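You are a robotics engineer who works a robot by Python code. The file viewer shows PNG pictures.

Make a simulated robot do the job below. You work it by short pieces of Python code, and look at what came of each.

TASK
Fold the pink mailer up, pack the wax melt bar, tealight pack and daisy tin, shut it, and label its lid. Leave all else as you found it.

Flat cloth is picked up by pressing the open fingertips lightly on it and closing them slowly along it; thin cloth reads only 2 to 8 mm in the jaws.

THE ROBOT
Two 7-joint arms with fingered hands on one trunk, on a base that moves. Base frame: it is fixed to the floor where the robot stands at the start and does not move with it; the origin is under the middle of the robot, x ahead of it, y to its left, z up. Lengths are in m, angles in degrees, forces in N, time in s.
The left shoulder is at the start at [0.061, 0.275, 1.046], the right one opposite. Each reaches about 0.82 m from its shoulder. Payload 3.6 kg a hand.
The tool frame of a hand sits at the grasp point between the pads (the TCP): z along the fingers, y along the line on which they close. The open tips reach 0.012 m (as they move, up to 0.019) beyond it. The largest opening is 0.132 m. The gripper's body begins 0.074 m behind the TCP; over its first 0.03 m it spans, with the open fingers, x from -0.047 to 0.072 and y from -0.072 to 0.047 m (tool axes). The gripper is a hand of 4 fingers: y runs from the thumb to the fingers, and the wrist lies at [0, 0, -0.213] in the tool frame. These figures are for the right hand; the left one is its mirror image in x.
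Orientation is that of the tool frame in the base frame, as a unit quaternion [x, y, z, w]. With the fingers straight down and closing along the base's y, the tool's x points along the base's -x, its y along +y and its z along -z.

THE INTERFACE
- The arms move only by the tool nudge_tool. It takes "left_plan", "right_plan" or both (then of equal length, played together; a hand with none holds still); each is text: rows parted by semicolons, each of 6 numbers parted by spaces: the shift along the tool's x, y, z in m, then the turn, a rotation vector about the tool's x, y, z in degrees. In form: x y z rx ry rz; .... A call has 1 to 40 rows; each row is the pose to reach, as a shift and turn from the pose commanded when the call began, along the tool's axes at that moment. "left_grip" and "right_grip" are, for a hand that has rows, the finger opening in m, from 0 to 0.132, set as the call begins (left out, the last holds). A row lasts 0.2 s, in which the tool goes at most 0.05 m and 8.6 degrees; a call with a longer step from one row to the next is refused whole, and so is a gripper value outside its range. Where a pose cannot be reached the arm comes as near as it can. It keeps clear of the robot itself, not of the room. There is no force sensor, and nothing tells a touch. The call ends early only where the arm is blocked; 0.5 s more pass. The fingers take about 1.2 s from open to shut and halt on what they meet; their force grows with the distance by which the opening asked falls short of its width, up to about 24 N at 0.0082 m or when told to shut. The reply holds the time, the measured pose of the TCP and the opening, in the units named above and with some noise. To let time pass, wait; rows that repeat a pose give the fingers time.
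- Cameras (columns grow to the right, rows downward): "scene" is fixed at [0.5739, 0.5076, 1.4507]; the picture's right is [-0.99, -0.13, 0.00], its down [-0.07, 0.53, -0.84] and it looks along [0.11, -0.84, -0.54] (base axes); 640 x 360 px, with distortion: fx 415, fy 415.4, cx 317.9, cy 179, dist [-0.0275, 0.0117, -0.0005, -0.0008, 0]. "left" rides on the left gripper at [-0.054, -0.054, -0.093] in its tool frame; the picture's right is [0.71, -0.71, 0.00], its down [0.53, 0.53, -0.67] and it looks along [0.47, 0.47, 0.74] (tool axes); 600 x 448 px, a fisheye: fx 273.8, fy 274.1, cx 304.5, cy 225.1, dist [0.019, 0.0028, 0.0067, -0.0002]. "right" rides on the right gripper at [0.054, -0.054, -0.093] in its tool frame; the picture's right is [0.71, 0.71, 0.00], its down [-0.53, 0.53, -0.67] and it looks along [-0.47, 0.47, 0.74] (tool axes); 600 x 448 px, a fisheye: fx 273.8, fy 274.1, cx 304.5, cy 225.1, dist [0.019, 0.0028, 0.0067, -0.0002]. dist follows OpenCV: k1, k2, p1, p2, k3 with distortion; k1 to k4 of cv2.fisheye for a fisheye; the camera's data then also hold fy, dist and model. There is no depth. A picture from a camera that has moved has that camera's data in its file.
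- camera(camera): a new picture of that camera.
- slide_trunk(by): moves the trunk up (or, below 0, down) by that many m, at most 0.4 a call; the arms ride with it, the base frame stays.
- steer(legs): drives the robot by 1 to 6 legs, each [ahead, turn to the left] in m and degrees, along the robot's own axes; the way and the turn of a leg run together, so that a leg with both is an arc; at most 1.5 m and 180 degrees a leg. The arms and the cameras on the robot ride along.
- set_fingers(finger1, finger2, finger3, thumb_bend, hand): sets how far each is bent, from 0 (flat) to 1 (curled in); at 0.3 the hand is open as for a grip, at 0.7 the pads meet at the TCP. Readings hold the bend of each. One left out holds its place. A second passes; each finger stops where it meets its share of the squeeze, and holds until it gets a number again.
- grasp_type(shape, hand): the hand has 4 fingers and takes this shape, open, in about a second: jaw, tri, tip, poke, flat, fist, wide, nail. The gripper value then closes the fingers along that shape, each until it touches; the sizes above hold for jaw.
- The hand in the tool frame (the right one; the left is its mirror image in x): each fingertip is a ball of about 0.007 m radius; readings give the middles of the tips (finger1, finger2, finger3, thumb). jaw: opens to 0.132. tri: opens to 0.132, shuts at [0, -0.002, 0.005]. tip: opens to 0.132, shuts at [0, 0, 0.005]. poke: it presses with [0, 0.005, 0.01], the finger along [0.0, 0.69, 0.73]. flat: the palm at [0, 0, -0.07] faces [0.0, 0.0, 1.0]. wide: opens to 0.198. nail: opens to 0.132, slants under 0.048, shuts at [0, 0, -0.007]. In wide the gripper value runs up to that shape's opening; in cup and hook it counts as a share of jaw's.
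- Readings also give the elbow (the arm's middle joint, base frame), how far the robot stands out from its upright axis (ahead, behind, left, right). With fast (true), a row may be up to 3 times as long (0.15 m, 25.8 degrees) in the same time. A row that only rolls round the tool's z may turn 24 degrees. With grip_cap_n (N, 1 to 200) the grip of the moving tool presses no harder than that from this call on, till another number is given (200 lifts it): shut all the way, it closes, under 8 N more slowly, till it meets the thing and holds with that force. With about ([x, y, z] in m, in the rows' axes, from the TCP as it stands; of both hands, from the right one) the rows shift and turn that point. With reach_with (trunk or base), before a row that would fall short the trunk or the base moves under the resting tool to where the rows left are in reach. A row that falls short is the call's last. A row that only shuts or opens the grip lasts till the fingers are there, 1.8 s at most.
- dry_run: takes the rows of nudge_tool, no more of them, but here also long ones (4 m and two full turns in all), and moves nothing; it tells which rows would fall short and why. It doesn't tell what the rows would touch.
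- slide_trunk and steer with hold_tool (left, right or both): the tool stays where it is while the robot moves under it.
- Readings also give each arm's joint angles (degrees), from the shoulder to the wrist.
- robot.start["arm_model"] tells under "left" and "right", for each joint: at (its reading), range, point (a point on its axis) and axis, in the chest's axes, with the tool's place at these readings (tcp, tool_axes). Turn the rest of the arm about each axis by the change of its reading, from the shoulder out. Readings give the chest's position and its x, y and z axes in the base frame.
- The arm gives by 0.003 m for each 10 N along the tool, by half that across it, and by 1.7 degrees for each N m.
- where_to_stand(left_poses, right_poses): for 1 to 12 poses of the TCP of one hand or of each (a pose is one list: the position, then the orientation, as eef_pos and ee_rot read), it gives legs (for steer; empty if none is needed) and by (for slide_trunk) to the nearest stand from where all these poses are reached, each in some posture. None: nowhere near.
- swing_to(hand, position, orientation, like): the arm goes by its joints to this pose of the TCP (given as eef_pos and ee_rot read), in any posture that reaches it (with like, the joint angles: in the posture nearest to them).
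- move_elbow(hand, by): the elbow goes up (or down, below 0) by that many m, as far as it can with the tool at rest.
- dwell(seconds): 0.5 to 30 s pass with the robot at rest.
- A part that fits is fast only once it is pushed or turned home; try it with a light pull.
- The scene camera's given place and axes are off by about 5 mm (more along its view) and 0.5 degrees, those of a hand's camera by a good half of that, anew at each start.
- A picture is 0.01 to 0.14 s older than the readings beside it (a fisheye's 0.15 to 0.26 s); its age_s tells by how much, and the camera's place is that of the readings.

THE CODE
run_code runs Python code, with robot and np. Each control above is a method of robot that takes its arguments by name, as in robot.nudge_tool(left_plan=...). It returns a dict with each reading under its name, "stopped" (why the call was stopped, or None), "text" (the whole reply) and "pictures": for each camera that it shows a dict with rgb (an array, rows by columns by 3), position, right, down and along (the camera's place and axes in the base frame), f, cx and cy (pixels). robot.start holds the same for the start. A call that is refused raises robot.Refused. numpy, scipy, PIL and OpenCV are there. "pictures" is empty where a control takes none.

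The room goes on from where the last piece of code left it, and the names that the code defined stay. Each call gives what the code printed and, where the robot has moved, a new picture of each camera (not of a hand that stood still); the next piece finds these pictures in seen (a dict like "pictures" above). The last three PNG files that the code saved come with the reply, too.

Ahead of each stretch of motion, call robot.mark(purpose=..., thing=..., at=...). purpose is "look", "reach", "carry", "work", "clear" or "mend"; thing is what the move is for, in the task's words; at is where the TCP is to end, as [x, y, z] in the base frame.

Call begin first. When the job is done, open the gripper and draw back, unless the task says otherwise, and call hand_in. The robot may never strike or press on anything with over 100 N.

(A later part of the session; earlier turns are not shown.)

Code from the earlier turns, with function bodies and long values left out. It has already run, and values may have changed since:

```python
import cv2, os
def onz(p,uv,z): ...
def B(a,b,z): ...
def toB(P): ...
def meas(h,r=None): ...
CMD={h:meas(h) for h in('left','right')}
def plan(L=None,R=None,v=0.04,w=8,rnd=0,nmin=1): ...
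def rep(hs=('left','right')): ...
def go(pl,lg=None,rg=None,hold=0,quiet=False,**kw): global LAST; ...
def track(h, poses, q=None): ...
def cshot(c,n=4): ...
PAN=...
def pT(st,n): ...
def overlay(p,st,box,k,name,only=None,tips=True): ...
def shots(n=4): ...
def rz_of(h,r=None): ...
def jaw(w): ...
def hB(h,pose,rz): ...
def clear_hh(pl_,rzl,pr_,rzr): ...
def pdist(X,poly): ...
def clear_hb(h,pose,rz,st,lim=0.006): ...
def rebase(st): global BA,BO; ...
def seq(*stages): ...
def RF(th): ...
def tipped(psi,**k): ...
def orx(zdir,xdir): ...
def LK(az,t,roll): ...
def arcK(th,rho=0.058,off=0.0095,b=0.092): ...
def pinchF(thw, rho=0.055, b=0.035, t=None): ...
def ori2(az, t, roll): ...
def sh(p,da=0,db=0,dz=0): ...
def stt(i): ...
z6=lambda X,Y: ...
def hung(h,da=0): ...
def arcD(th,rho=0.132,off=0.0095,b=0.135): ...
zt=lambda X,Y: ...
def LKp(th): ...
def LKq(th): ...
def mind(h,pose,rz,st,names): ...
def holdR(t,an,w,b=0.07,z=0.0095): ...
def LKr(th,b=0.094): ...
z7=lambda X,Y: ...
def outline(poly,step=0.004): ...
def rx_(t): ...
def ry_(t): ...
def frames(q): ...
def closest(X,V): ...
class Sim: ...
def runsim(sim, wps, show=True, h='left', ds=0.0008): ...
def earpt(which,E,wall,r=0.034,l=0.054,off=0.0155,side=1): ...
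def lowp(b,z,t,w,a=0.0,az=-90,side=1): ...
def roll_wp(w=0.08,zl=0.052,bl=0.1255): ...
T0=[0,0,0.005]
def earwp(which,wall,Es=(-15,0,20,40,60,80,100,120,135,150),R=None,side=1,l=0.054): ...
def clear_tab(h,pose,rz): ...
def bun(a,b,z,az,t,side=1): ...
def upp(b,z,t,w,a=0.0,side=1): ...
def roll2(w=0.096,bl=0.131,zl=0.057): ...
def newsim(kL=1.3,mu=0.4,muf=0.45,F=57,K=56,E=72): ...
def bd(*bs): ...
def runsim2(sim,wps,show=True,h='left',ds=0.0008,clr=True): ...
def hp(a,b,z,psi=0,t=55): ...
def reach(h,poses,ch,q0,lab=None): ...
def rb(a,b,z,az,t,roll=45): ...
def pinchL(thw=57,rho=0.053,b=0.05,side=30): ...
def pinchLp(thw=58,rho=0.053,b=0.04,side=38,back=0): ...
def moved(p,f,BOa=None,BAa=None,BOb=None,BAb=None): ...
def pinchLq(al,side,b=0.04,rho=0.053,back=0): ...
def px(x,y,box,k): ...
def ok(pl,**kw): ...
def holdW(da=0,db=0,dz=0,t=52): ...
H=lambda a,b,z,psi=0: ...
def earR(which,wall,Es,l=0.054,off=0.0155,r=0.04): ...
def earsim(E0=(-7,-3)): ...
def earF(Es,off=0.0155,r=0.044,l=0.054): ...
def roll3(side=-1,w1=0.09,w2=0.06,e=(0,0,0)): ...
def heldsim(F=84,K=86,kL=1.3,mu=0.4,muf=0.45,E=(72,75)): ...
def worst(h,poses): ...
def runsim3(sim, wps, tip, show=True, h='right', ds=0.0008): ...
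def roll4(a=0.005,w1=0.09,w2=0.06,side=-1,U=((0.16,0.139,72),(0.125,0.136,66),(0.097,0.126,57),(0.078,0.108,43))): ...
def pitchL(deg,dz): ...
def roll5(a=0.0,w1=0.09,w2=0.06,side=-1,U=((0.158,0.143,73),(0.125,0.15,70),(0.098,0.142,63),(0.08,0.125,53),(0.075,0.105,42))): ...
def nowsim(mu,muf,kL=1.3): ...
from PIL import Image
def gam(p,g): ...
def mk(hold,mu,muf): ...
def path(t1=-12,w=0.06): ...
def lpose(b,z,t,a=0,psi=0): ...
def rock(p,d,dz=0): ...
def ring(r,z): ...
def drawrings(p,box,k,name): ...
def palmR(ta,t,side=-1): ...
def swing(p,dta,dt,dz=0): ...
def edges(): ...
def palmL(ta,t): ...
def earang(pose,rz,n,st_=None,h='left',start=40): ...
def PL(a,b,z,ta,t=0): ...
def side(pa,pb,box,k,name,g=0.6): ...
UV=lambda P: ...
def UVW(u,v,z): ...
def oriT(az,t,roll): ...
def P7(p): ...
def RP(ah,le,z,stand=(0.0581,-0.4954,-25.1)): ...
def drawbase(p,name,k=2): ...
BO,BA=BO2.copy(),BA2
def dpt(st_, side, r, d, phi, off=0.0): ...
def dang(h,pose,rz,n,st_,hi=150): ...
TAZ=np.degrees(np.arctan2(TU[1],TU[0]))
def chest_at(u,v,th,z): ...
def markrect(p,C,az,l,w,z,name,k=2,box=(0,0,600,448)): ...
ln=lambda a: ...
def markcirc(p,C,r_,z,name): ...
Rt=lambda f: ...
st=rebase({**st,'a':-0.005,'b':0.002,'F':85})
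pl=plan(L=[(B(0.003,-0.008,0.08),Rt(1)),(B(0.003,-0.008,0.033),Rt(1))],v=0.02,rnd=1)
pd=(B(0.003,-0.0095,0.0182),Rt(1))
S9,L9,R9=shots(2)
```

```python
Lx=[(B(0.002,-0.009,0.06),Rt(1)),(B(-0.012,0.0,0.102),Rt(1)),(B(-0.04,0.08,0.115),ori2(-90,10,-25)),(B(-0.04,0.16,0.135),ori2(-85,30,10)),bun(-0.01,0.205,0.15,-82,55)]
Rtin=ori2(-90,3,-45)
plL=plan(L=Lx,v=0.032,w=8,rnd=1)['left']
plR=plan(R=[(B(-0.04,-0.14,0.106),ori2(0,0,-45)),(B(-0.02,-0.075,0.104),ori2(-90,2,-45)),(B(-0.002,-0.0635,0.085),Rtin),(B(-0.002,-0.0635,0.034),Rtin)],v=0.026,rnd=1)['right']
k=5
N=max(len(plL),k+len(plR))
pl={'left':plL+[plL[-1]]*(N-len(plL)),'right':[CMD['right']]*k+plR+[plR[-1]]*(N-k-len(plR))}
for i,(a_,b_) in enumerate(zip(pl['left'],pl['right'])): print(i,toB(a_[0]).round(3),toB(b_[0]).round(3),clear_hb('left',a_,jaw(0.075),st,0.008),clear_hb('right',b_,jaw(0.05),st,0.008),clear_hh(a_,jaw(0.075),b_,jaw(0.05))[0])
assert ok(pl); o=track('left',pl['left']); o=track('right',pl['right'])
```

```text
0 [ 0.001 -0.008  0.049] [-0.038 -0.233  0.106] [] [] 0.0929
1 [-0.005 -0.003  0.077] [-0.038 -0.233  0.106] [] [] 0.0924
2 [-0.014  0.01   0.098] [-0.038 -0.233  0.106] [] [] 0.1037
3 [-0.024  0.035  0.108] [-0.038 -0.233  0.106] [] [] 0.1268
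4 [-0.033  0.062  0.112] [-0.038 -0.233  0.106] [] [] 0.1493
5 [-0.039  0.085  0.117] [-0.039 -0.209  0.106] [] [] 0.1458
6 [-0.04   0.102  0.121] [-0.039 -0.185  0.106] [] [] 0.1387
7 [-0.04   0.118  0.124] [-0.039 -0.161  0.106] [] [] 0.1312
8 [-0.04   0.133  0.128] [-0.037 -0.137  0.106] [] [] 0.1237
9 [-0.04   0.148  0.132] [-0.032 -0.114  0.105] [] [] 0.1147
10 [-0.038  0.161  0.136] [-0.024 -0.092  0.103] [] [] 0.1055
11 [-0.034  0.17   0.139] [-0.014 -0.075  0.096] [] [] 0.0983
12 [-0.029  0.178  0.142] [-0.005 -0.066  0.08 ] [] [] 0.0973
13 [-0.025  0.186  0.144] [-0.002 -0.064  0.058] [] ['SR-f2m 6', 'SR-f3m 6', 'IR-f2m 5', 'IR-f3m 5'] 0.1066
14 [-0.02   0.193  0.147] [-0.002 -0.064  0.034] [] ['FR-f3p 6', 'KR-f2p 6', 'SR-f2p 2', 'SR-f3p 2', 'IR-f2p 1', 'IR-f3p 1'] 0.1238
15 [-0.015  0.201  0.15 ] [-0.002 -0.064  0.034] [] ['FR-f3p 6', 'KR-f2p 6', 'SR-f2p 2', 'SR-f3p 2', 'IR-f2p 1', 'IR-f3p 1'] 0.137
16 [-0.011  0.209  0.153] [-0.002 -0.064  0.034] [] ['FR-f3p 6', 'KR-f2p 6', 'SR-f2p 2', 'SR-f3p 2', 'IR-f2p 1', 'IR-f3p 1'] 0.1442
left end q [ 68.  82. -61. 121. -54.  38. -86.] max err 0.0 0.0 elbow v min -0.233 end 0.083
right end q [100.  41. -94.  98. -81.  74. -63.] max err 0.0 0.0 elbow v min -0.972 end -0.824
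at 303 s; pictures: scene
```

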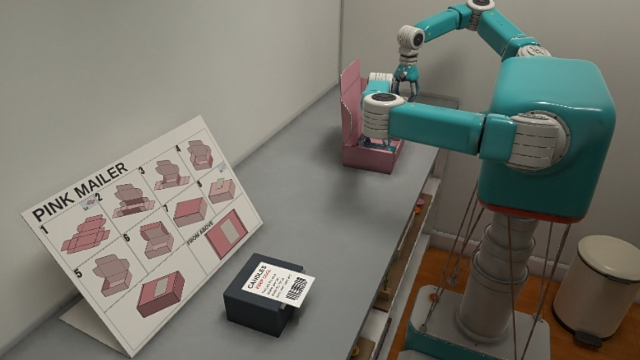

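```python
Rtin=ori2(-90,6,-45)
plR=plan(R=[(B(-0.04,-0.14,0.106),ori2(0,0,-45)),(B(-0.02,-0.075,0.104),ori2(-90,4,-45)),(B(-0.002,-0.061,0.085),Rtin),(B(-0.002,-0.0625,0.035),Rtin)],v=0.026,rnd=1)['right']
N=max(len(plL),k+len(plR))
pl={'left':plL+[plL[-1]]*(N-len(plL)),'right':[CMD['right']]*k+plR+[plR[-1]]*(N-k-len(plR))}
print([clear_hb('right',b_,jaw(0.05),st,0.008) for b_ in pl['right'][-5:-2]],min(clear_hh(a_,jaw(0.075),b_,jaw(0.05))[0] for a_,b_ in zip(pl['left'],pl['right'])))
assert ok(pl)
r=go({h:p[:k] for h,p in pl.items() if h=='left'},lg=0.076,quiet=True)
robot.mark(purpose='carry',thing='daisy tin',at=[float(v) for v in B(-0.002,-0.063,0.019)])
r=go({h:p[k:] for h,p in pl.items()},lg=0.0)
S9,L9,R9=shots(2)
overlay(R9,st,(0,0,600,448),2,'a.png'); overlay(L9,st,(0,0,600,448),2,'b.png')
```

```text
[[], [], ['SR-f2p 6', 'SR-f3p 6', 'IR-f2p 5', 'IR-f3p 5']] 0.0903
t 308.1 stopped None
left B [-0.0113  0.21    0.1528] err mm [-0.7  0.9 -0.1] deg 0.4 w 0.0 jaw bend [0.67, 0.69, 0.68, 0.7] q [ 56.  78. -45. 121. -62.  45. -79.] elbow v 0.085 z 1.055
   tips tool [[-0.0109, -0.0007, 0.0066], [0.0001, 0.0079, 0.0053], [0.0085, -0.0002, 0.0076], [-0.0002, -0.0047, 0.0062]]
   tips B [[-0.0027, 0.201, 0.1557], [-0.0057, 0.2096, 0.1451], [-0.0171, 0.2063, 0.1437], [-0.0135, 0.2025, 0.1521]]
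right B [-0.002  -0.0634  0.0373] err mm [ 0.  -0.9  2.3] deg 0.2 w 0.0504 jaw bend [0.55, 0.54, 0.55, 0.55] q [103.  39. -96.  98. -79.  75. -63.] elbow v -0.811 z 1.146
   tips tool [[0.0316, -0.0005, 0.0048], [0.0002, 0.0331, 0.0053], [-0.0324, 0.0002, 0.0047], [0.0007, -0.0307, 0.0046]]
   tips B [[0.02, -0.0413, 0.0302], [0.0215, -0.0871, 0.0344], [-0.0248, -0.0867, 0.035], [-0.0232, -0.0417, 0.0305]]
at 308 s; pictures: scene, right, left, a.png, b.png
```

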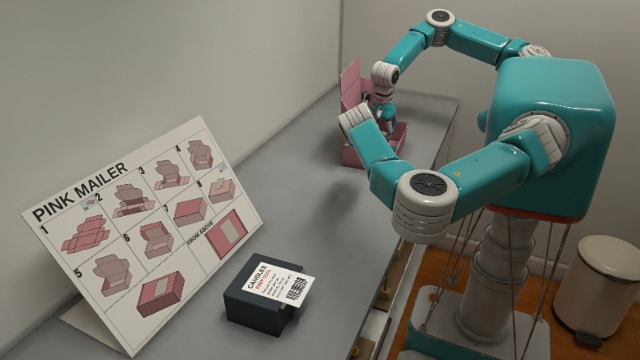

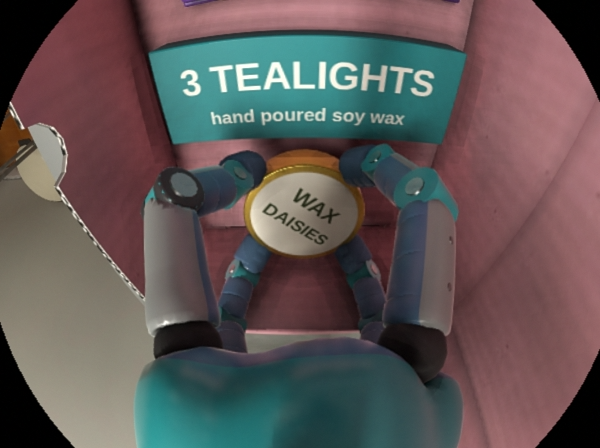

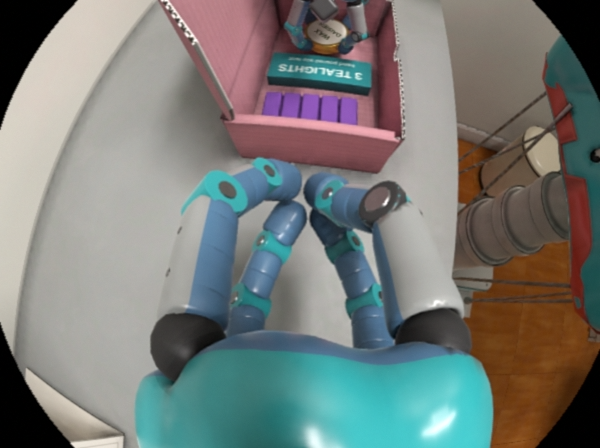

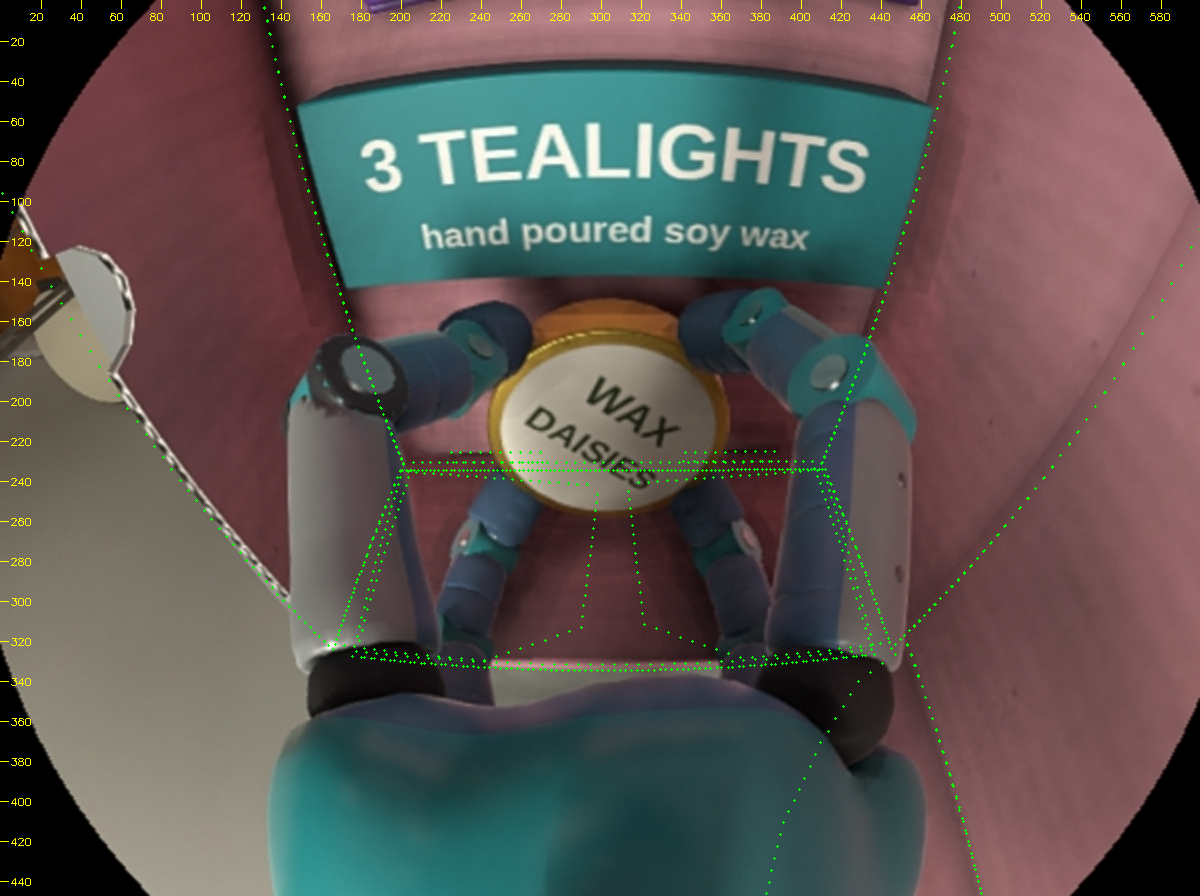

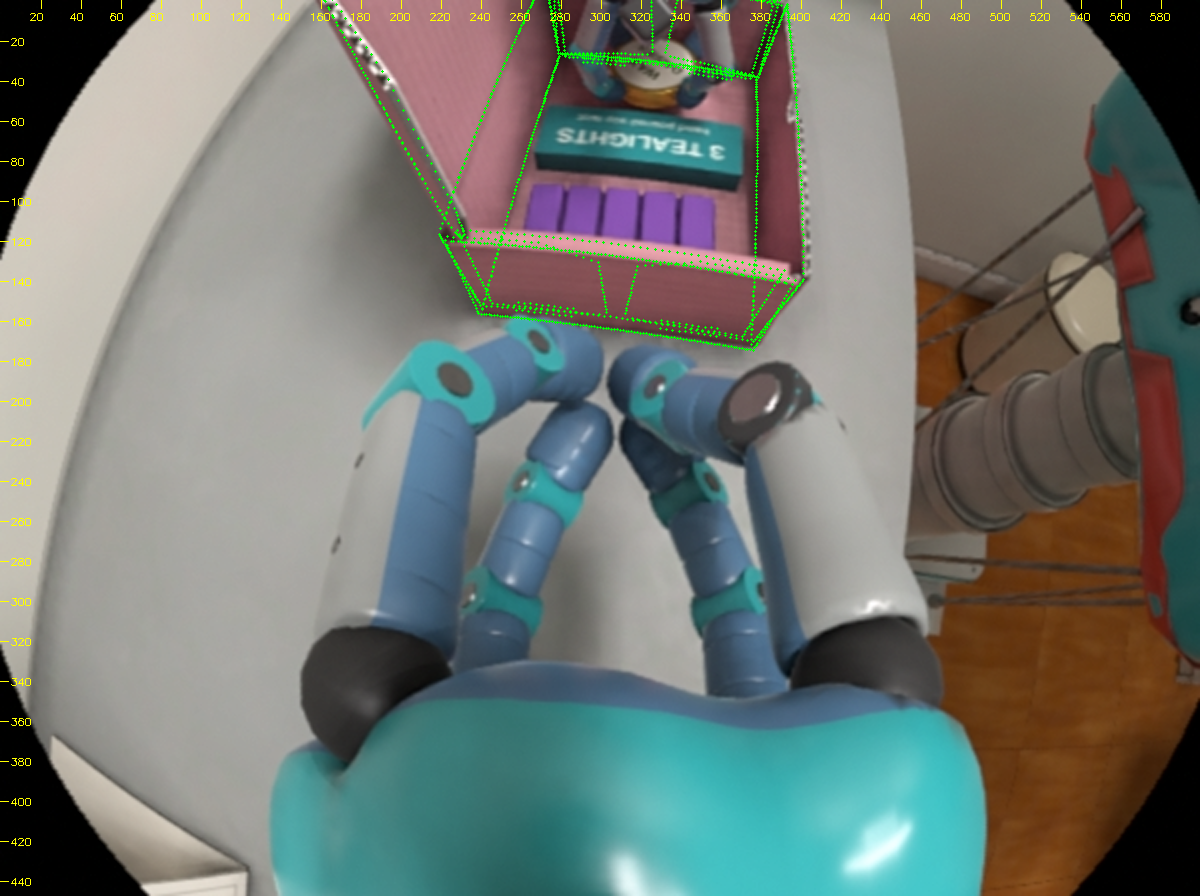

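```python
pd=(B(-0.002,-0.0625,0.019),Rtin)
r=go(plan(R=[pd],v=0.008))
robot.mark(purpose='clear',thing='daisy tin',at=[float(v) for v in B(-0.01,-0.205,0.15)])
r=go({'right':[pd]},rg=0.064,grip_cap_n=200)
Rx=[(B(-0.002,-0.060,0.06),Rtin),(B(-0.015,-0.065,0.103),ori2(-90,2,-45)),(B(-0.04,-0.12,0.12),ori2(90,14,-45)),(B(-0.04,-0.17,0.138),ori2(85,34,-50)),bun(-0.01,0.205,0.15,-82,55,-1)]
pl=plan(R=Rx,v=0.03,w=8,rnd=1)
for i,p in enumerate(pl['right']): print(i,toB(p[0]).round(3),clear_hb('right',p,jaw(0.064),st,0.006))
assert ok(pl); o=track('right',pl['right'])
r=go({'right':pl['right'][:3]},quiet=True)
r=go({'right':pl['right'][3:]},rg=0.0)
S9,L9,R9=shots(3)
overlay(R9,st,(60,0,480,220),3,'a.png'); overlay(L9,st,(120,0,480,220),3,'b.png'); overlay(S9,st,(310,40,450,200),6,'c.png')
```

```text
t 309.0 stopped None
right B [-0.0034 -0.0617  0.022 ] err mm [-1.4  0.8  3. ] deg 0.3 w 0.0504 jaw bend [0.55, 0.54, 0.55, 0.55] q [102.  38. -97.  98. -81.  74. -62.] elbow v -0.810 z 1.136
   tips tool [[0.0316, -0.0005, 0.0048], [0.0002, 0.0331, 0.0053], [-0.0324, 0.0002, 0.0047], [0.0007, -0.0307, 0.0046]]
   tips B [[0.0186, -0.0397, 0.015], [0.0201, -0.0855, 0.0192], [-0.0262, -0.0851, 0.0196], [-0.0246, -0.0401, 0.0151]]
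t 310.7 stopped None
right B [-0.0038 -0.0631  0.021 ] err mm [-1.8 -0.6  2. ] deg 0.4 w 0.0645 jaw bend [0.49, 0.51, 0.51, 0.5] q [102.  38. -97.  98. -81.  74. -62.] elbow v -0.813 z 1.138
   tips tool [[0.041, 0.0005, 0.0064], [-0.0009, 0.0387, 0.0064], [-0.0381, -0.0004, 0.006], [-0.0004, -0.0387, 0.0052]]
   tips B [[0.0256, -0.0353, 0.0119], [0.0229, -0.0916, 0.0175], [-0.0311, -0.0901, 0.0176], [-0.0314, -0.0366, 0.0131]]
0 [-0.003 -0.061  0.047] ['SR-f2m 5', 'SR-f3m 5', 'IR-f2m 4', 'IR-f3m 4']
1 [-0.007 -0.062  0.074] []
2 [-0.015 -0.069  0.096] []
3 [-0.025 -0.087  0.109] []
4 [-0.034 -0.11   0.117] []
5 [-0.039 -0.131  0.124] []
6 [-0.04  -0.15   0.131] []
7 [-0.038 -0.167  0.137] []
8 [-0.031 -0.182  0.142] []
9 [-0.021 -0.195  0.148] []
10 [-0.011 -0.209  0.153] []
right end q [  70.   87.  -67.  104.  -31.   55. -118.] max err 0.0 0.0 elbow v min -1.029 end -1.029
t 313.9 stopped None
right B [-0.0127 -0.2096  0.1543] err mm [-2.1 -0.6  1.4] deg 0.5 w 0.0047 jaw bend [0.68, 0.68, 0.68, 0.68] q [  74.   88.  -72.  105.  -29.   55. -120.] elbow v -1.027 z 1.119
   tips tool [[0.0102, -0.0001, 0.0054], [-0.0006, 0.0088, 0.0058], [-0.0095, 0.0001, 0.0056], [-0.0001, -0.0099, 0.0051]]
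   tips B [[-0.0044, -0.2021, 0.1571], [-0.0069, -0.2095, 0.1455], [-0.0192, -0.208, 0.1456], [-0.0185, -0.2006, 0.1571]]
at 314 s; pictures: scene, right, a.png, b.png, c.png
```

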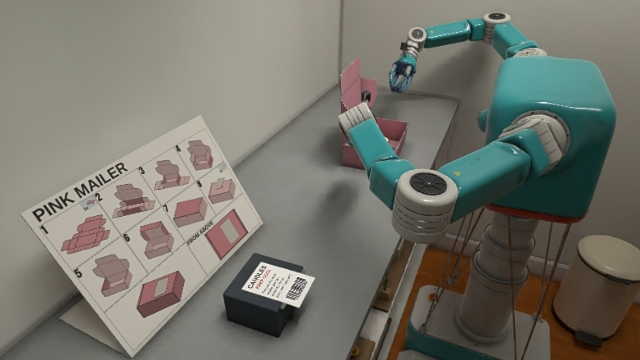

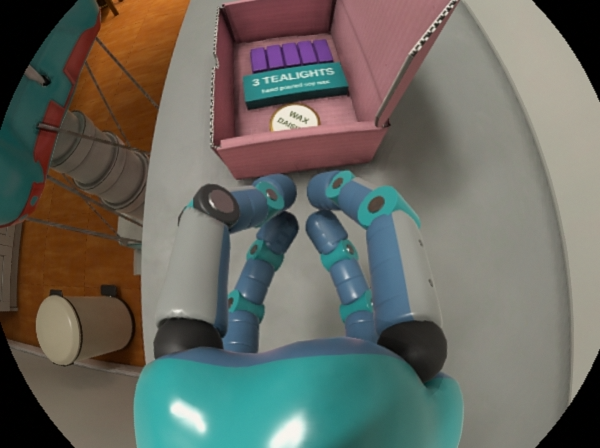

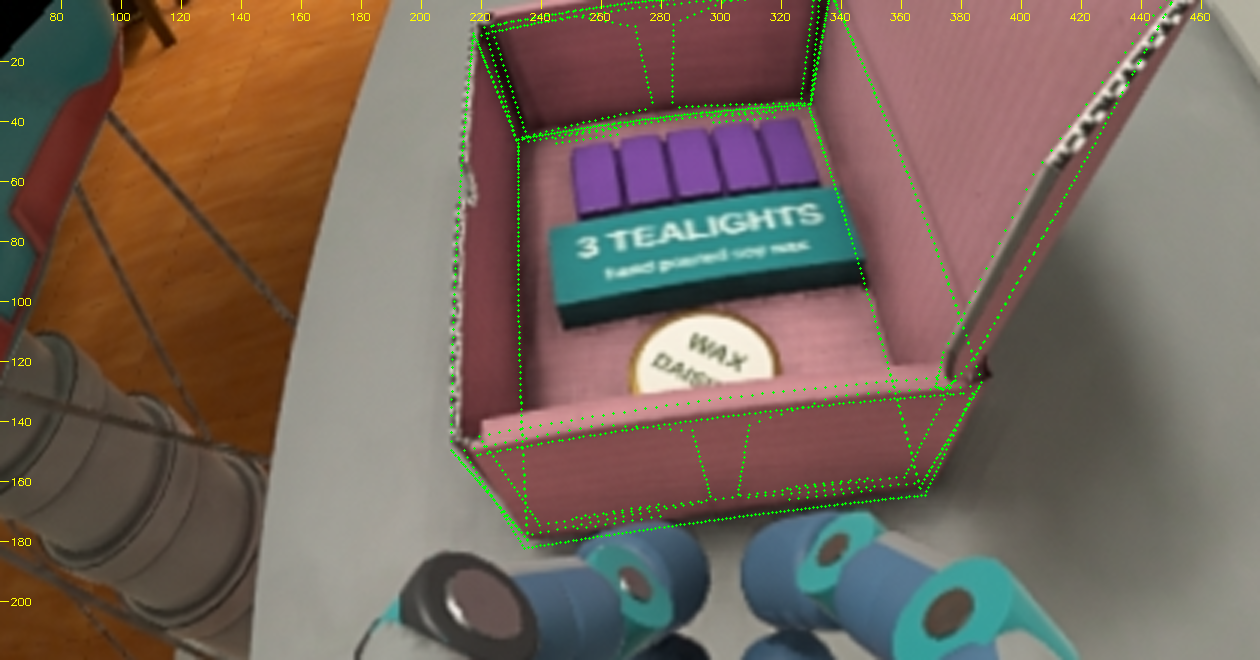

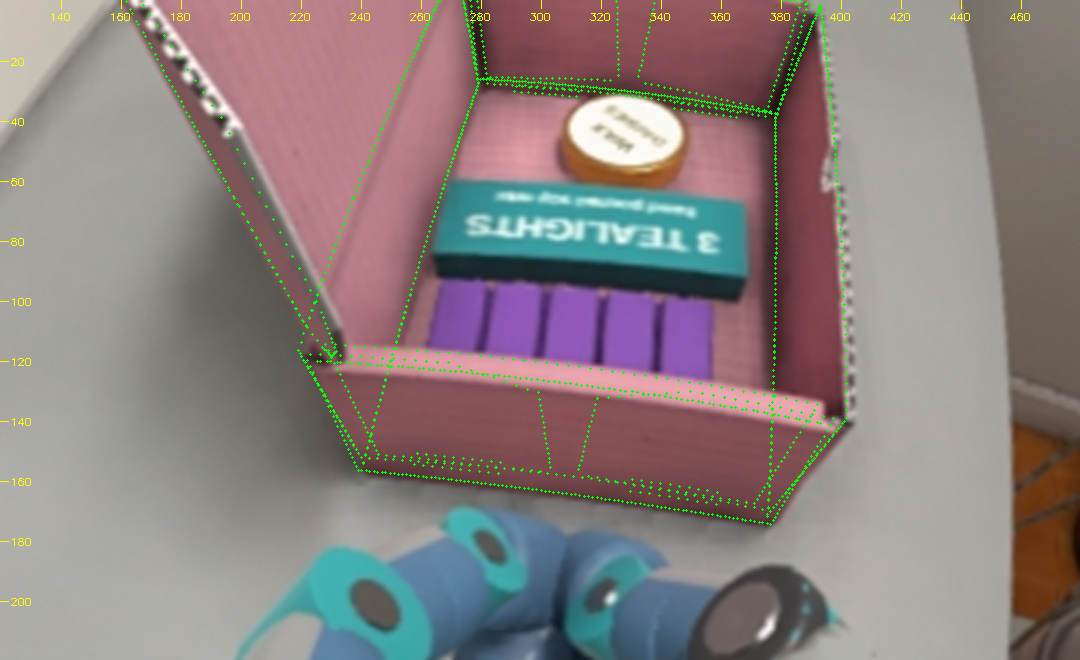

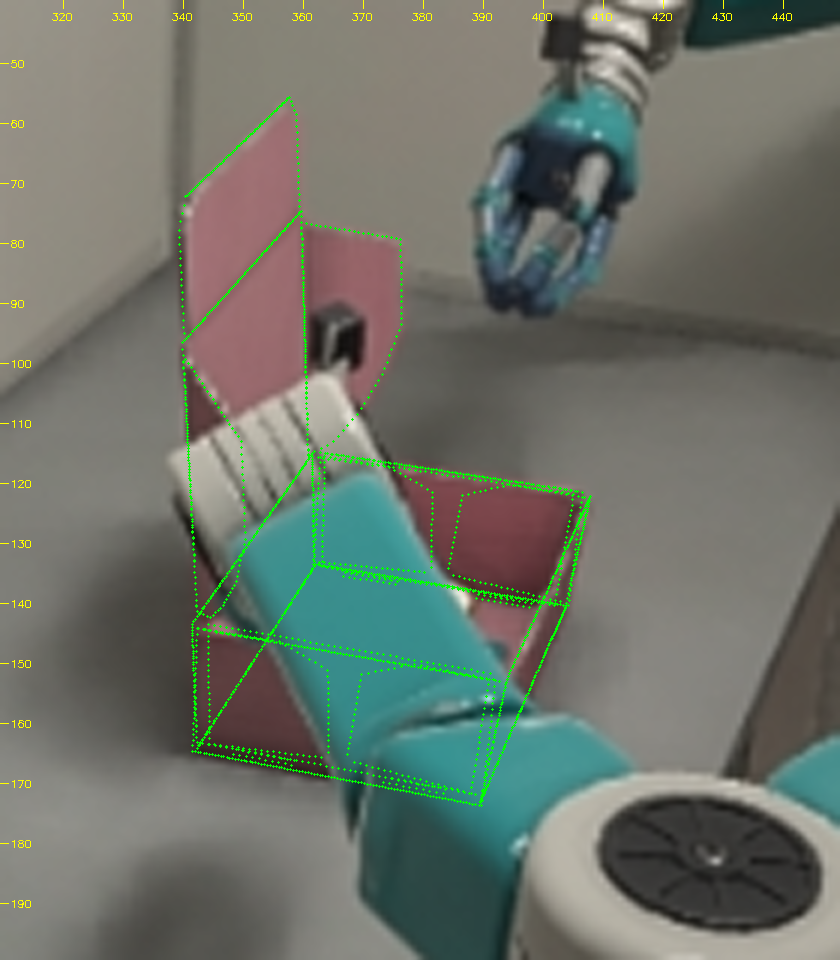

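```python
print(st)
print(BO,BA,TAZ)
S,L,R=shots(3)
overlay(S,st,(310,40,450,200),6,'s.png')
```

```text
{'F': 85, 'K': np.float64(85.76238681735873), 'lid': np.float64(-0.6859361528590633), 'FL': 90, 'FR': 90, 'KL': 90, 'KR': 90, 'OR': 90, 'SR': 85, 'IR': 94, 'DR': 44, 'DL': 42, 'OL': 90, 'SL': 88, 'IL': 92}
[ 0.53356634 -0.69987154  0.801     ] -0.23615784470897982 -16.9
at 314 s; pictures: s.png
```

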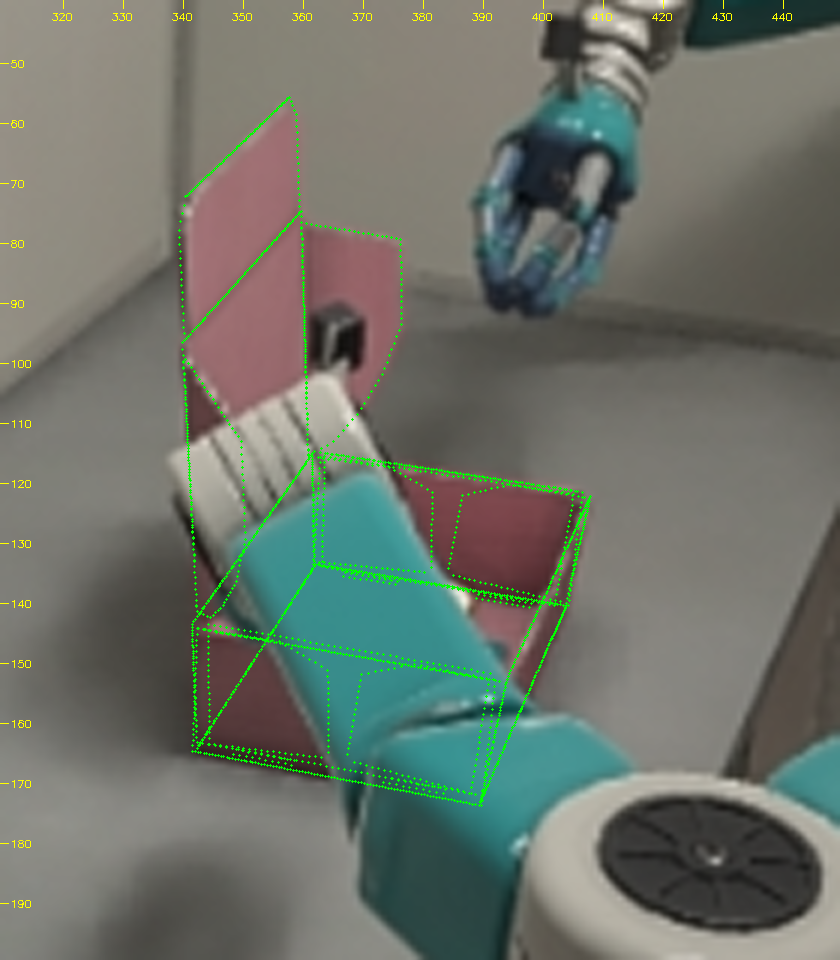

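```python
for n in ['lid','DL','DR','T','K','F','SL','IL','FL','KL']: print(n,PAN[n])
print(T0)
rep()
overlay(L,st,(0,0,600,448),2,'l.png',only=['lid','DL','DR','T','K','F','SL','SR'])
overlay(R,st,(0,0,600,448),2,'r.png',only=['lid','DL','DR','T','K','F','SL','SR'])
Image.fromarray(cv2.resize(S['rgb'],None,fx=2,fy=2,interpolation=cv2.INTER_CUBIC)).save('s.png')
```

```text
lid ('K', (0.1453, 0), (0, -1), [(0.1453, 0.104), (0.2895, 0.104), (0.2895, -0.104), (0.1453, -0.104)])
DL ('lid', (0, 0.104), (1, 0), [(0.148, 0.104), (0.152, 0.121), (0.165, 0.137), (0.185, 0.154), (0.212, 0.167), (0.2613, 0.167), (0.283, 0.104)])
DR ('lid', (0, -0.104), (-1, 0), [(0.148, -0.104), (0.152, -0.121), (0.165, -0.137), (0.185, -0.154), (0.212, -0.167), (0.2613, -0.167), (0.283, -0.104)])
T ('lid', (0.2895, 0), (0, -1), [(0.2895, 0.101), (0.343, 0.1), (0.355, 0.088), (0.355, -0.088), (0.343, -0.1), (0.2895, -0.101)])
K ('base', (0.0742, 0), (0, -1), [(0.0742, 0.1128), (0.1453, 0.1128), (0.1453, -0.1128), (0.0742, -0.1128)])
F ('base', (-0.0742, 0), (0, 1), [(-0.0742, 0.1128), (-0.1453, 0.1128), (-0.1453, -0.1128), (-0.0742, -0.1128)])
SL ('OL', (0, 0.1872), (1, 0), [(0.0715, 0.1872), (0.0715, 0.1932), (-0.0715, 0.1932), (-0.0715, 0.1872)])
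IL ('SL', (0, 0.1932), (1, 0), [(0.0715, 0.1932), (0.0686, 0.262), (-0.0686, 0.262), (-0.0715, 0.1932)])
FL ('F', (0, 0.1128), (1, 0), [(-0.0775, 0.1128), (-0.0775, 0.179), (-0.081, 0.1829), (-0.1278, 0.1829), (-0.1407, 0.158), (-0.1435, 0.1128)])
KL ('K', (0, 0.1128), (1, 0), [(0.0775, 0.1128), (0.0775, 0.179), (0.081, 0.1829), (0.1278, 0.1829), (0.1407, 0.158), (0.1435, 0.1128)])
[0, 0, 0.005]
t 313.9 stopped None
left B [-0.0115  0.2098  0.1511] err mm [-0.9  0.8 -1.8] deg 0.4 w 0.0 jaw bend [0.7, 0.7, 0.69, 0.7] q [ 56.  78. -46. 121. -62.  45. -79.] elbow v 0.085 z 1.057
   tips tool [[-0.0072, 0.0002, 0.004], [-0.0001, 0.0043, 0.0066], [0.0061, -0.0005, 0.0076], [0.0, -0.0041, 0.005]]
   tips B [[-0.0054, 0.2045, 0.1528], [-0.0079, 0.2066, 0.1449], [-0.0156, 0.2053, 0.1435], [-0.0135, 0.2037, 0.1506]]
right B [-0.0127 -0.2096  0.1543] err mm [-2.1 -0.6  1.4] deg 0.5 w 0.0047 jaw bend [0.68, 0.68, 0.68, 0.68] q [  74.   88.  -72.  105.  -29.   55. -120.] elbow v -1.027 z 1.119
   tips tool [[0.0102, -0.0001, 0.0054], [-0.0006, 0.0088, 0.0058], [-0.0095, 0.0001, 0.0056], [-0.0001, -0.0099, 0.0051]]
   tips B [[-0.0044, -0.2021, 0.1571], [-0.0069, -0.2095, 0.1455], [-0.0192, -0.208, 0.1456], [-0.0185, -0.2006, 0.1571]]
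at 314 s; pictures: l.png, r.png, s.png
```

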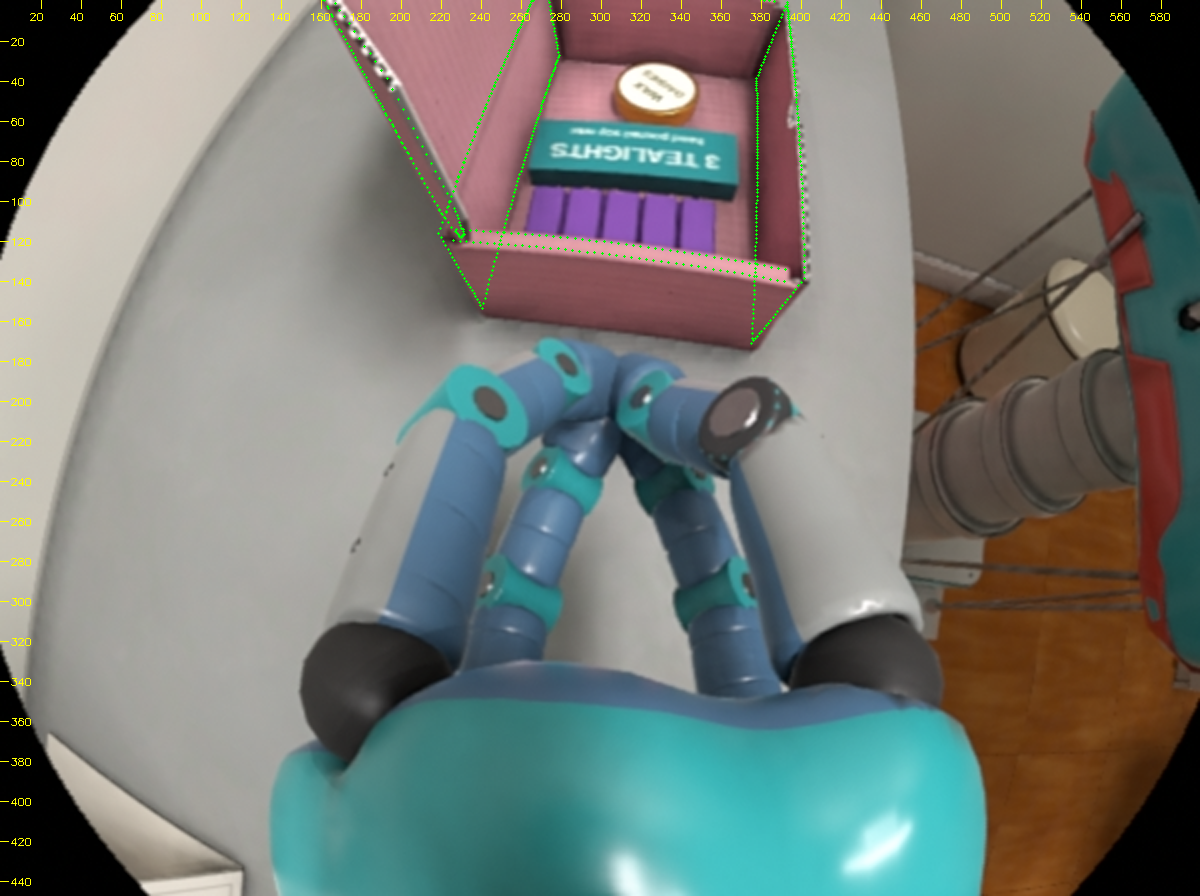

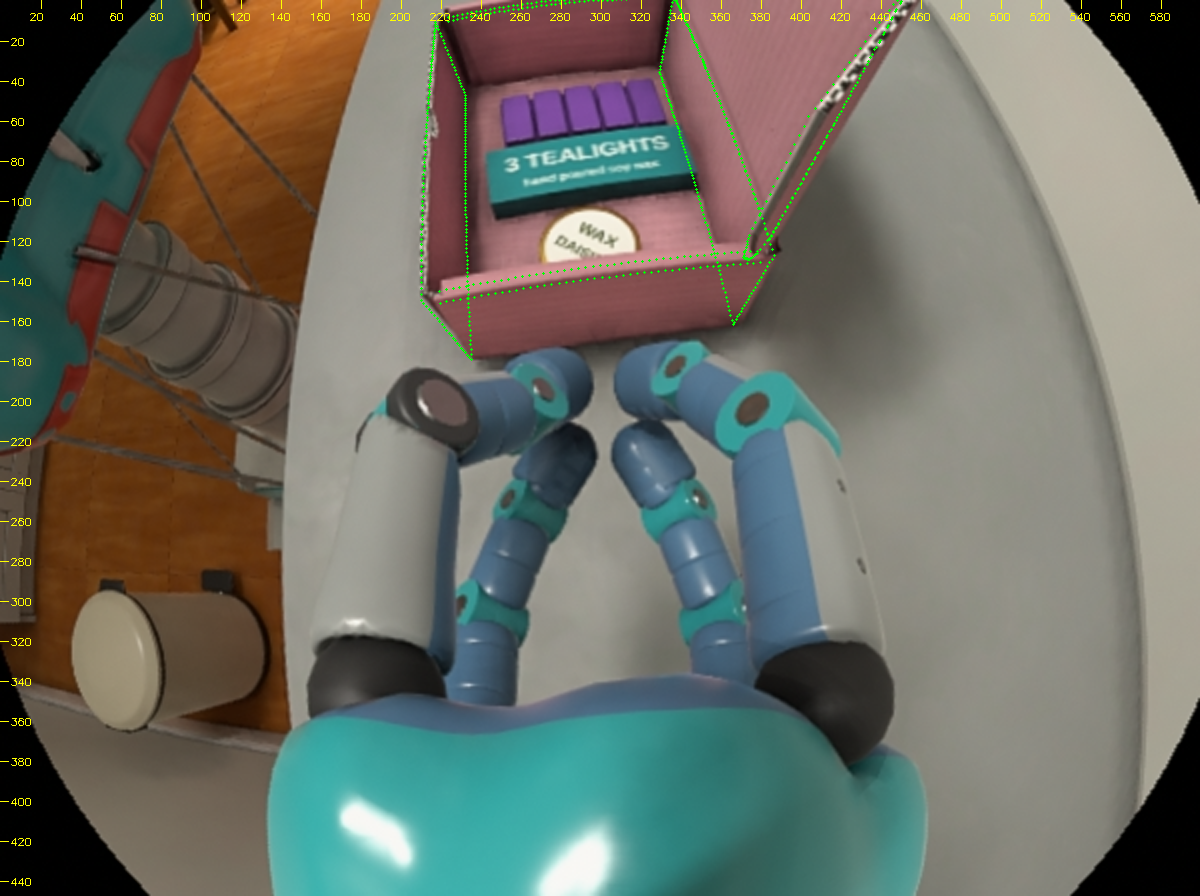

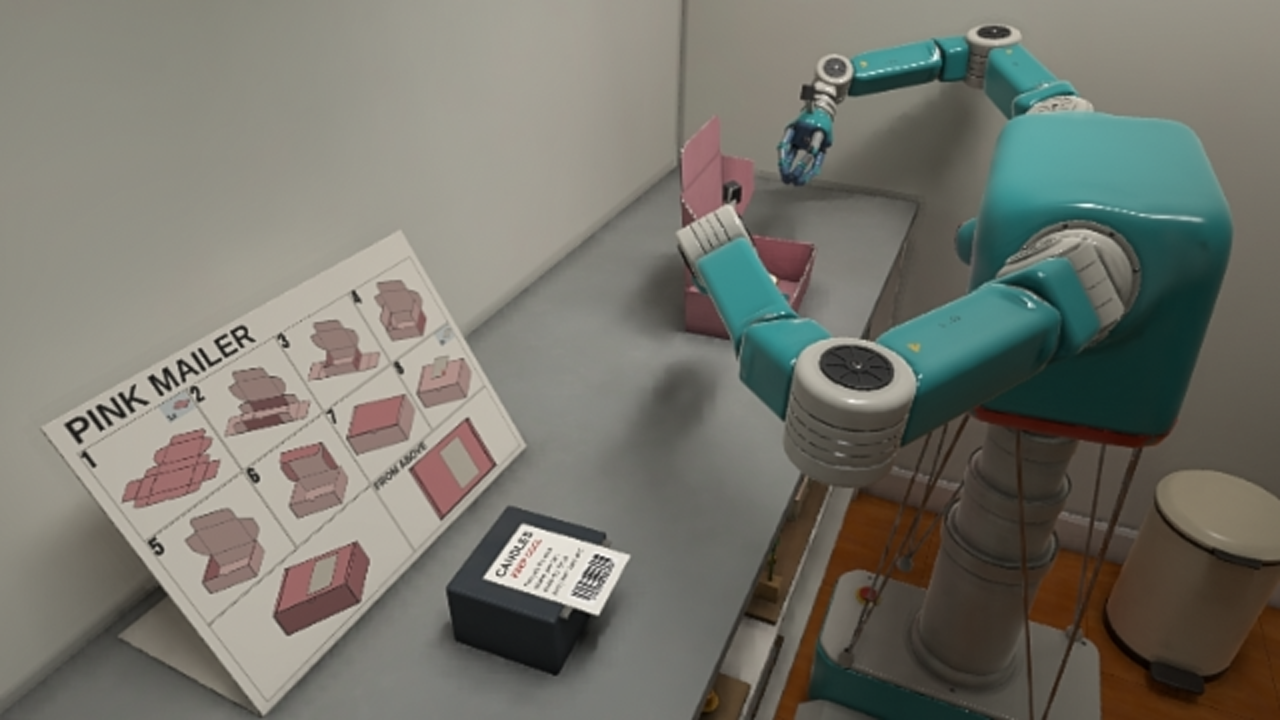

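```python
def gap(h,pose,rz,n,st_):
    A,ra,na=hB(h,pose,rz); R_,t=pT(st_,n); X=(A-t)@R_; d=pdist(X,PAN[n][3])-ra-0.00075; i=d.argmin(); return d[i],str(na[i]),X[i]
def stp(psi,phi=None,K=None,T=0):
    K=st['K'] if K is None else K
    s={**st,'K':K,'lid':psi+90-K,'T':T}
    if phi is not None: s['DL']=s['DR']=phi
    return s
def flap_pose(side,psi,phi,r=0.105,d=0.034,az=-80,t=58,g=0.0):
    h='left' if side==1 else 'right'; n='DL' if side==1 else 'DR'; s=stp(psi,phi); off=0.013
    for _ in range(6):
        P=dpt(s,side,r,d,phi,off); po=bun(P[0],side*P[1],P[2],az,t,side)
        x,nm,X=gap(h,po,rz_of(h),n,s); off+=g-x
    return po,off,nm,(round(X[0]-0.1453,3),round(abs(X[1])-0.104,3)),s
path=[(-4,43,0.012),(-4,43,0),(-2,55,0),(1,68,0),(5,81,0),(9,93,0),(20,93,0),(30,93,0),(40,93,0),(50,93,0),(58,93,0),(62,93,0)]
for side_,h in((1,'left'),(-1,'right')):
    ps=[]
    for psi,phi,g in path:
        po,off,nm,X,s=flap_pose(side_,psi,phi,g=g); ps.append(po)
        print(h,psi,phi,toB(po[0]).round(3),round(off,4),nm,X,clear_hb(h,po,rz_of(h),s,0.008))
    track(h,ps); print(worst(h,ps))
```

```text
left -4 43 [0.084 0.153 0.18 ] 0.0296 thm (np.float64(0.122), np.float64(0.047)) []
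left -4 43 [0.076 0.145 0.181] 0.0175 thm (np.float64(0.122), np.float64(0.047)) ['DL-f3d 5', 'DL-thm 1']
left -2 55 [0.063 0.139 0.181] 0.0142 thm (np.float64(0.123), np.float64(0.048)) ['DL-f1d 7', 'DL-f2d 7', 'DL-f3d 2', 'DL-thm 1']
left 1 68 [0.05  0.133 0.18 ] 0.0131 thd (np.float64(0.108), np.float64(0.036)) ['DL-f1d 5', 'DL-f2d 5', 'DL-f3d 1', 'DL-thd 1']
left 5 81 [0.038 0.126 0.177] 0.0126 thd (np.float64(0.108), np.float64(0.036)) ['DL-f1d 3', 'DL-f2d 4', 'DL-f3d 2', 'DL-thd 1']
left 9 93 [0.028 0.119 0.174] 0.0121 thd (np.float64(0.108), np.float64(0.036)) ['DL-f1d 1', 'DL-f2d 3', 'DL-f3d 2', 'DL-thd 1']
left 20 93 [0.01  0.119 0.162] 0.0122 thd (np.float64(0.108), np.float64(0.036)) ['DL-f1d 1', 'DL-f2d 3', 'DL-f3d 2', 'DL-thd 1']
left 30 93 [-0.004  0.119  0.149] 0.0122 thd (np.float64(0.108), np.float64(0.035)) ['DL-f1d 1', 'DL-f2d 3', 'DL-f3d 2', 'DL-thd 1']
left 40 93 [-0.015  0.119  0.134] 0.0122 thd (np.float64(0.109), np.float64(0.035)) ['DL-f1d 1', 'DL-f2d 4', 'DL-f3d 2', 'DL-thd 1']
left 50 93 [-0.024  0.119  0.117] 0.0123 thd (np.float64(0.109), np.float64(0.034)) ['DL-f1d 1', 'DL-f2d 4', 'DL-f3d 2', 'DL-thd 1']
left 58 93 [-0.029  0.119  0.102] 0.0123 thd (np.float64(0.108), np.float64(0.033)) ['DL-f1d 2', 'DL-f2d 4', 'DL-f3d 2', 'DL-thd 1']
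left 62 93 [-0.03   0.119  0.094] 0.0123 thd (np.float64(0.108), np.float64(0.033)) ['FL-f3d 6', 'DL-f1d 2', 'DL-f2d 4', 'DL-f3d 2', 'DL-thd 1', 'OL-f2d 7', 'OL-f3d 6', 'SL-f2d 6', 'SL-f3d 4', 'IL-f2d 8', 'IL-f3d 6']
left end q [ 61.  65. -61. 126. -93.  31. -53.] max err 0.0 0.0 elbow v min 0.021 end 0.043
[-0.395, -0.404, -0.413, -0.422, -0.432, -0.439, -0.447, -0.452, -0.457, -0.459, -0.46, -0.46]
right -4 43 [ 0.089 -0.157  0.18 ] 0.0351 thm (np.float64(0.126), np.float64(0.047)) []
right -4 43 [ 0.079 -0.149  0.181] 0.0227 thm (np.float64(0.126), np.float64(0.047)) ['DR-thm 1']
right -2 55 [ 0.066 -0.143  0.181] 0.0192 thd (np.float64(0.122), np.float64(0.046)) ['DR-f3d 7', 'DR-thd 1']
right 1 68 [ 0.052 -0.137  0.18 ] 0.0171 thd (np.float64(0.111), np.float64(0.038)) ['DR-f1d 8', 'DR-f3d 7', 'DR-thd 1']
right 5 81 [ 0.039 -0.129  0.177] 0.016 thd (np.float64(0.111), np.float64(0.039)) ['DR-f1d 5', 'DR-f3d 7', 'DR-thd 1']
right 9 93 [ 0.028 -0.121  0.174] 0.0149 thd (np.float64(0.112), np.float64(0.039)) ['DR-f1d 2', 'DR-f3d 8', 'DR-thd 1']
right 20 93 [ 0.01  -0.121  0.162] 0.015 thd (np.float64(0.113), np.float64(0.038)) ['DR-f1d 2', 'DR-f3d 8', 'DR-thd 1']
right 30 93 [-0.004 -0.121  0.149] 0.0151 thd (np.float64(0.113), np.float64(0.037)) ['DR-f1d 2', 'DR-f3d 8', 'DR-thd 1']
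right 40 93 [-0.015 -0.122  0.134] 0.0151 thd (np.float64(0.114), np.float64(0.035)) ['DR-f1d 2', 'DR-f3d 8', 'DR-thd 1']
right 50 93 [-0.024 -0.122  0.116] 0.0152 thd (np.float64(0.114), np.float64(0.034)) ['DR-f1d 2', 'DR-thd 1']
right 58 93 [-0.029 -0.122  0.102] 0.0153 thd (np.float64(0.113), np.float64(0.033)) ['DR-f1d 2', 'DR-thd 1']
right 62 93 [-0.03  -0.122  0.094] 0.0153 thd (np.float64(0.113), np.float64(0.032)) ['FR-f3d 6', 'DR-f1d 3', 'DR-thd 1', 'OR-f2d 5', 'OR-f3d 4', 'SR-f2d 4', 'SR-f3d 3', 'IR-f3d 7']
right end q [  62.   79.  -66.  116.  -45.   36. -107.] max err 0.0 0.0 elbow v min -1.020 end -1.020
[-0.972, -0.976, -0.983, -0.988, -0.993, -0.996, -1.004, -1.01, -1.015, -1.018, -1.019, -1.019]
at 314 s; pictures: none, as the robot has not moved
```

```python
path=[(-4,43,0.010,-92,0.100),(-4,43,0,-92,0.100),(-2,55,0,-90,0.100),(1,68,0,-87,0.100),(5,81,0,-84,0.100),(9,93,0,-81,0.100)]
PS={}
for side_,h in((1,'left'),(-1,'right')):
    ps=[bun(0.05,0.192,0.172,-89,57,side_)]
    for psi,phi,g,az,r_ in path:
        po,off,nm,X,s=flap_pose(side_,psi,phi,r=r_,d=0.033,g=g,az=az,t=60); ps.append(po)
        print(h,psi,phi,toB(po[0]).round(3),round(off,4),nm,np.round(X,3),clear_hb(h,po,rz_of(h),s,0.004))
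    track(h,ps); print(worst(h,ps)); PS[h]=ps
pl=seq(dict(L=PS['left'][:2],R=PS['right'][:2],v=0.03,rnd=1),dict(L=PS['left'][2:],R=PS['right'][2:],v=0.01))
print(len(pl['left']),ok(pl))
for h in pl:
    for p in pl[h][:5]: print(h,toB(p[0]).round(3),clear_hb(h,p,rz_of(h),st,0.015))
```

```text
left -4 43 [0.082 0.149 0.175] 0.0244 thm [0.117 0.048] []
left -4 43 [0.075 0.142 0.176] 0.0144 thm [0.117 0.048] ['DL-f3d 2', 'DL-thm 1']
left -2 55 [0.063 0.138 0.176] 0.0131 thd [0.102 0.035] ['DL-f3d 1', 'DL-thd 1']
left 1 68 [0.052 0.133 0.175] 0.0128 thd [0.103 0.035] ['DL-f1d 4', 'DL-f3d 1', 'DL-thd 1']
left 5 81 [0.04  0.126 0.172] 0.0124 thd [0.103 0.035] ['DL-f1d 3', 'DL-f2d 4', 'DL-f3d 2', 'DL-thd 1']
left 9 93 [0.03  0.119 0.169] 0.012 thd [0.103 0.035] ['DL-f1d 1', 'DL-f2d 3', 'DL-f3d 2', 'DL-thd 1']
left end q [ 68.  63. -54. 113. -72.  39. -68.] max err 0.0 0.0 elbow v min 0.001 end 0.027
[-0.373, -0.373, -0.381, -0.394, -0.409, -0.423, -0.436]
right -4 43 [ 0.086 -0.153  0.175] 0.0302 thm [0.12  0.049] []
right -4 43 [ 0.079 -0.146  0.176] 0.0202 thm [0.12  0.049] ['DR-thm 1']
right -2 55 [ 0.066 -0.141  0.176] 0.0173 thd [0.106 0.037] ['DR-thd 1']
right 1 68 [ 0.053 -0.136  0.175] 0.0164 thd [0.106 0.038] ['DR-thd 1']
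right 5 81 [ 0.04  -0.129  0.172] 0.0154 thd [0.107 0.038] ['DR-thd 1']
right 9 93 [ 0.03  -0.121  0.169] 0.0146 thd [0.107 0.039] ['DR-f1d 2', 'DR-thd 1']
right end q [  74.   74.  -65.  102.  -37.   47. -107.] max err 0.0 0.0 elbow v min -0.996 end -0.996
[-0.989, -0.946, -0.951, -0.964, -0.977, -0.987, -0.995]
12 True
left [0.012 0.204 0.161] []
left [0.034 0.198 0.169] []
left [0.053 0.187 0.174] []
left [0.068 0.169 0.175] ['DL-f3d 14', 'DL-thd 13']
left [0.082 0.149 0.175] ['DL-f3d 10', 'DL-thm 9']
right [ 0.012 -0.204  0.161] []
right [ 0.034 -0.198  0.169] []
right [ 0.054 -0.188  0.173] []
right [ 0.07  -0.172  0.175] ['DR-thd 13']
right [ 0.086 -0.153  0.175] ['DR-thm 10']
at 314 s; pictures: scene
```

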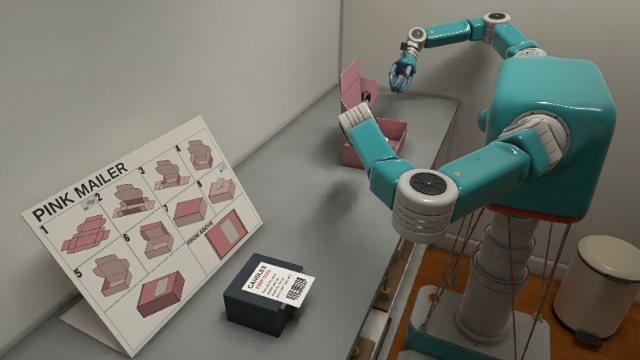

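```python
assert ok(pl)
robot.mark(purpose='work',thing='pink mailer dust flaps',at=pl['left'][-1][0].round(3).tolist())
go(pl)
S,L,R=shots(3)
s=stp(9,93)
for h,n in(('left','DL'),('right','DR')): print(h,dang(h,meas(h),rz_of(h),n,s))
only=['lid','DL','DR','T','K','F','SL','SR']
overlay(L,s,(0,0,600,448),2,'l.png',only=only); overlay(R,s,(0,0,600,448),2,'r.png',only=only); overlay(S,s,(310,40,450,200),6,'s.png',only=only)
```

```text
t 316.9 stopped None
left B [0.0293 0.1199 0.168 ] err mm [-0.7  1.3 -0.9] deg 0.5 w 0.0 jaw bend [0.7, 0.7, 0.69, 0.7] q [ 68.  63. -54. 113. -72.  39. -68.] elbow v 0.025 z 1.046
   tips tool [[-0.0072, 0.0002, 0.004], [-0.0001, 0.0043, 0.0066], [0.0061, -0.0005, 0.0076], [0.0, -0.0041, 0.005]]
   tips B [[0.0354, 0.1148, 0.1702], [0.033, 0.1162, 0.1621], [0.0254, 0.1146, 0.1608], [0.0274, 0.1137, 0.168]]
right B [ 0.0295 -0.1212  0.1681] err mm [-0.3 -0.1 -0.8] deg 0.3 w 0.0 jaw bend [0.7, 0.7, 0.7, 0.7] q [  79.   75.  -72.  102.  -32.   46. -111.] elbow v -0.993 z 1.104
   tips tool [[0.0053, 0.0002, 0.006], [-0.0001, 0.005, 0.0056], [-0.0052, -0.0002, 0.0059], [0.0006, -0.0057, 0.0043]]
   tips B [[0.0344, -0.1149, 0.1682], [0.0334, -0.1187, 0.1622], [0.0262, -0.1173, 0.1621], [0.0269, -0.1147, 0.1698]]
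left (91, 'thd')
right (90, 'thd')
at 317 s; pictures: scene, right, left, l.png, r.png, s.png
```

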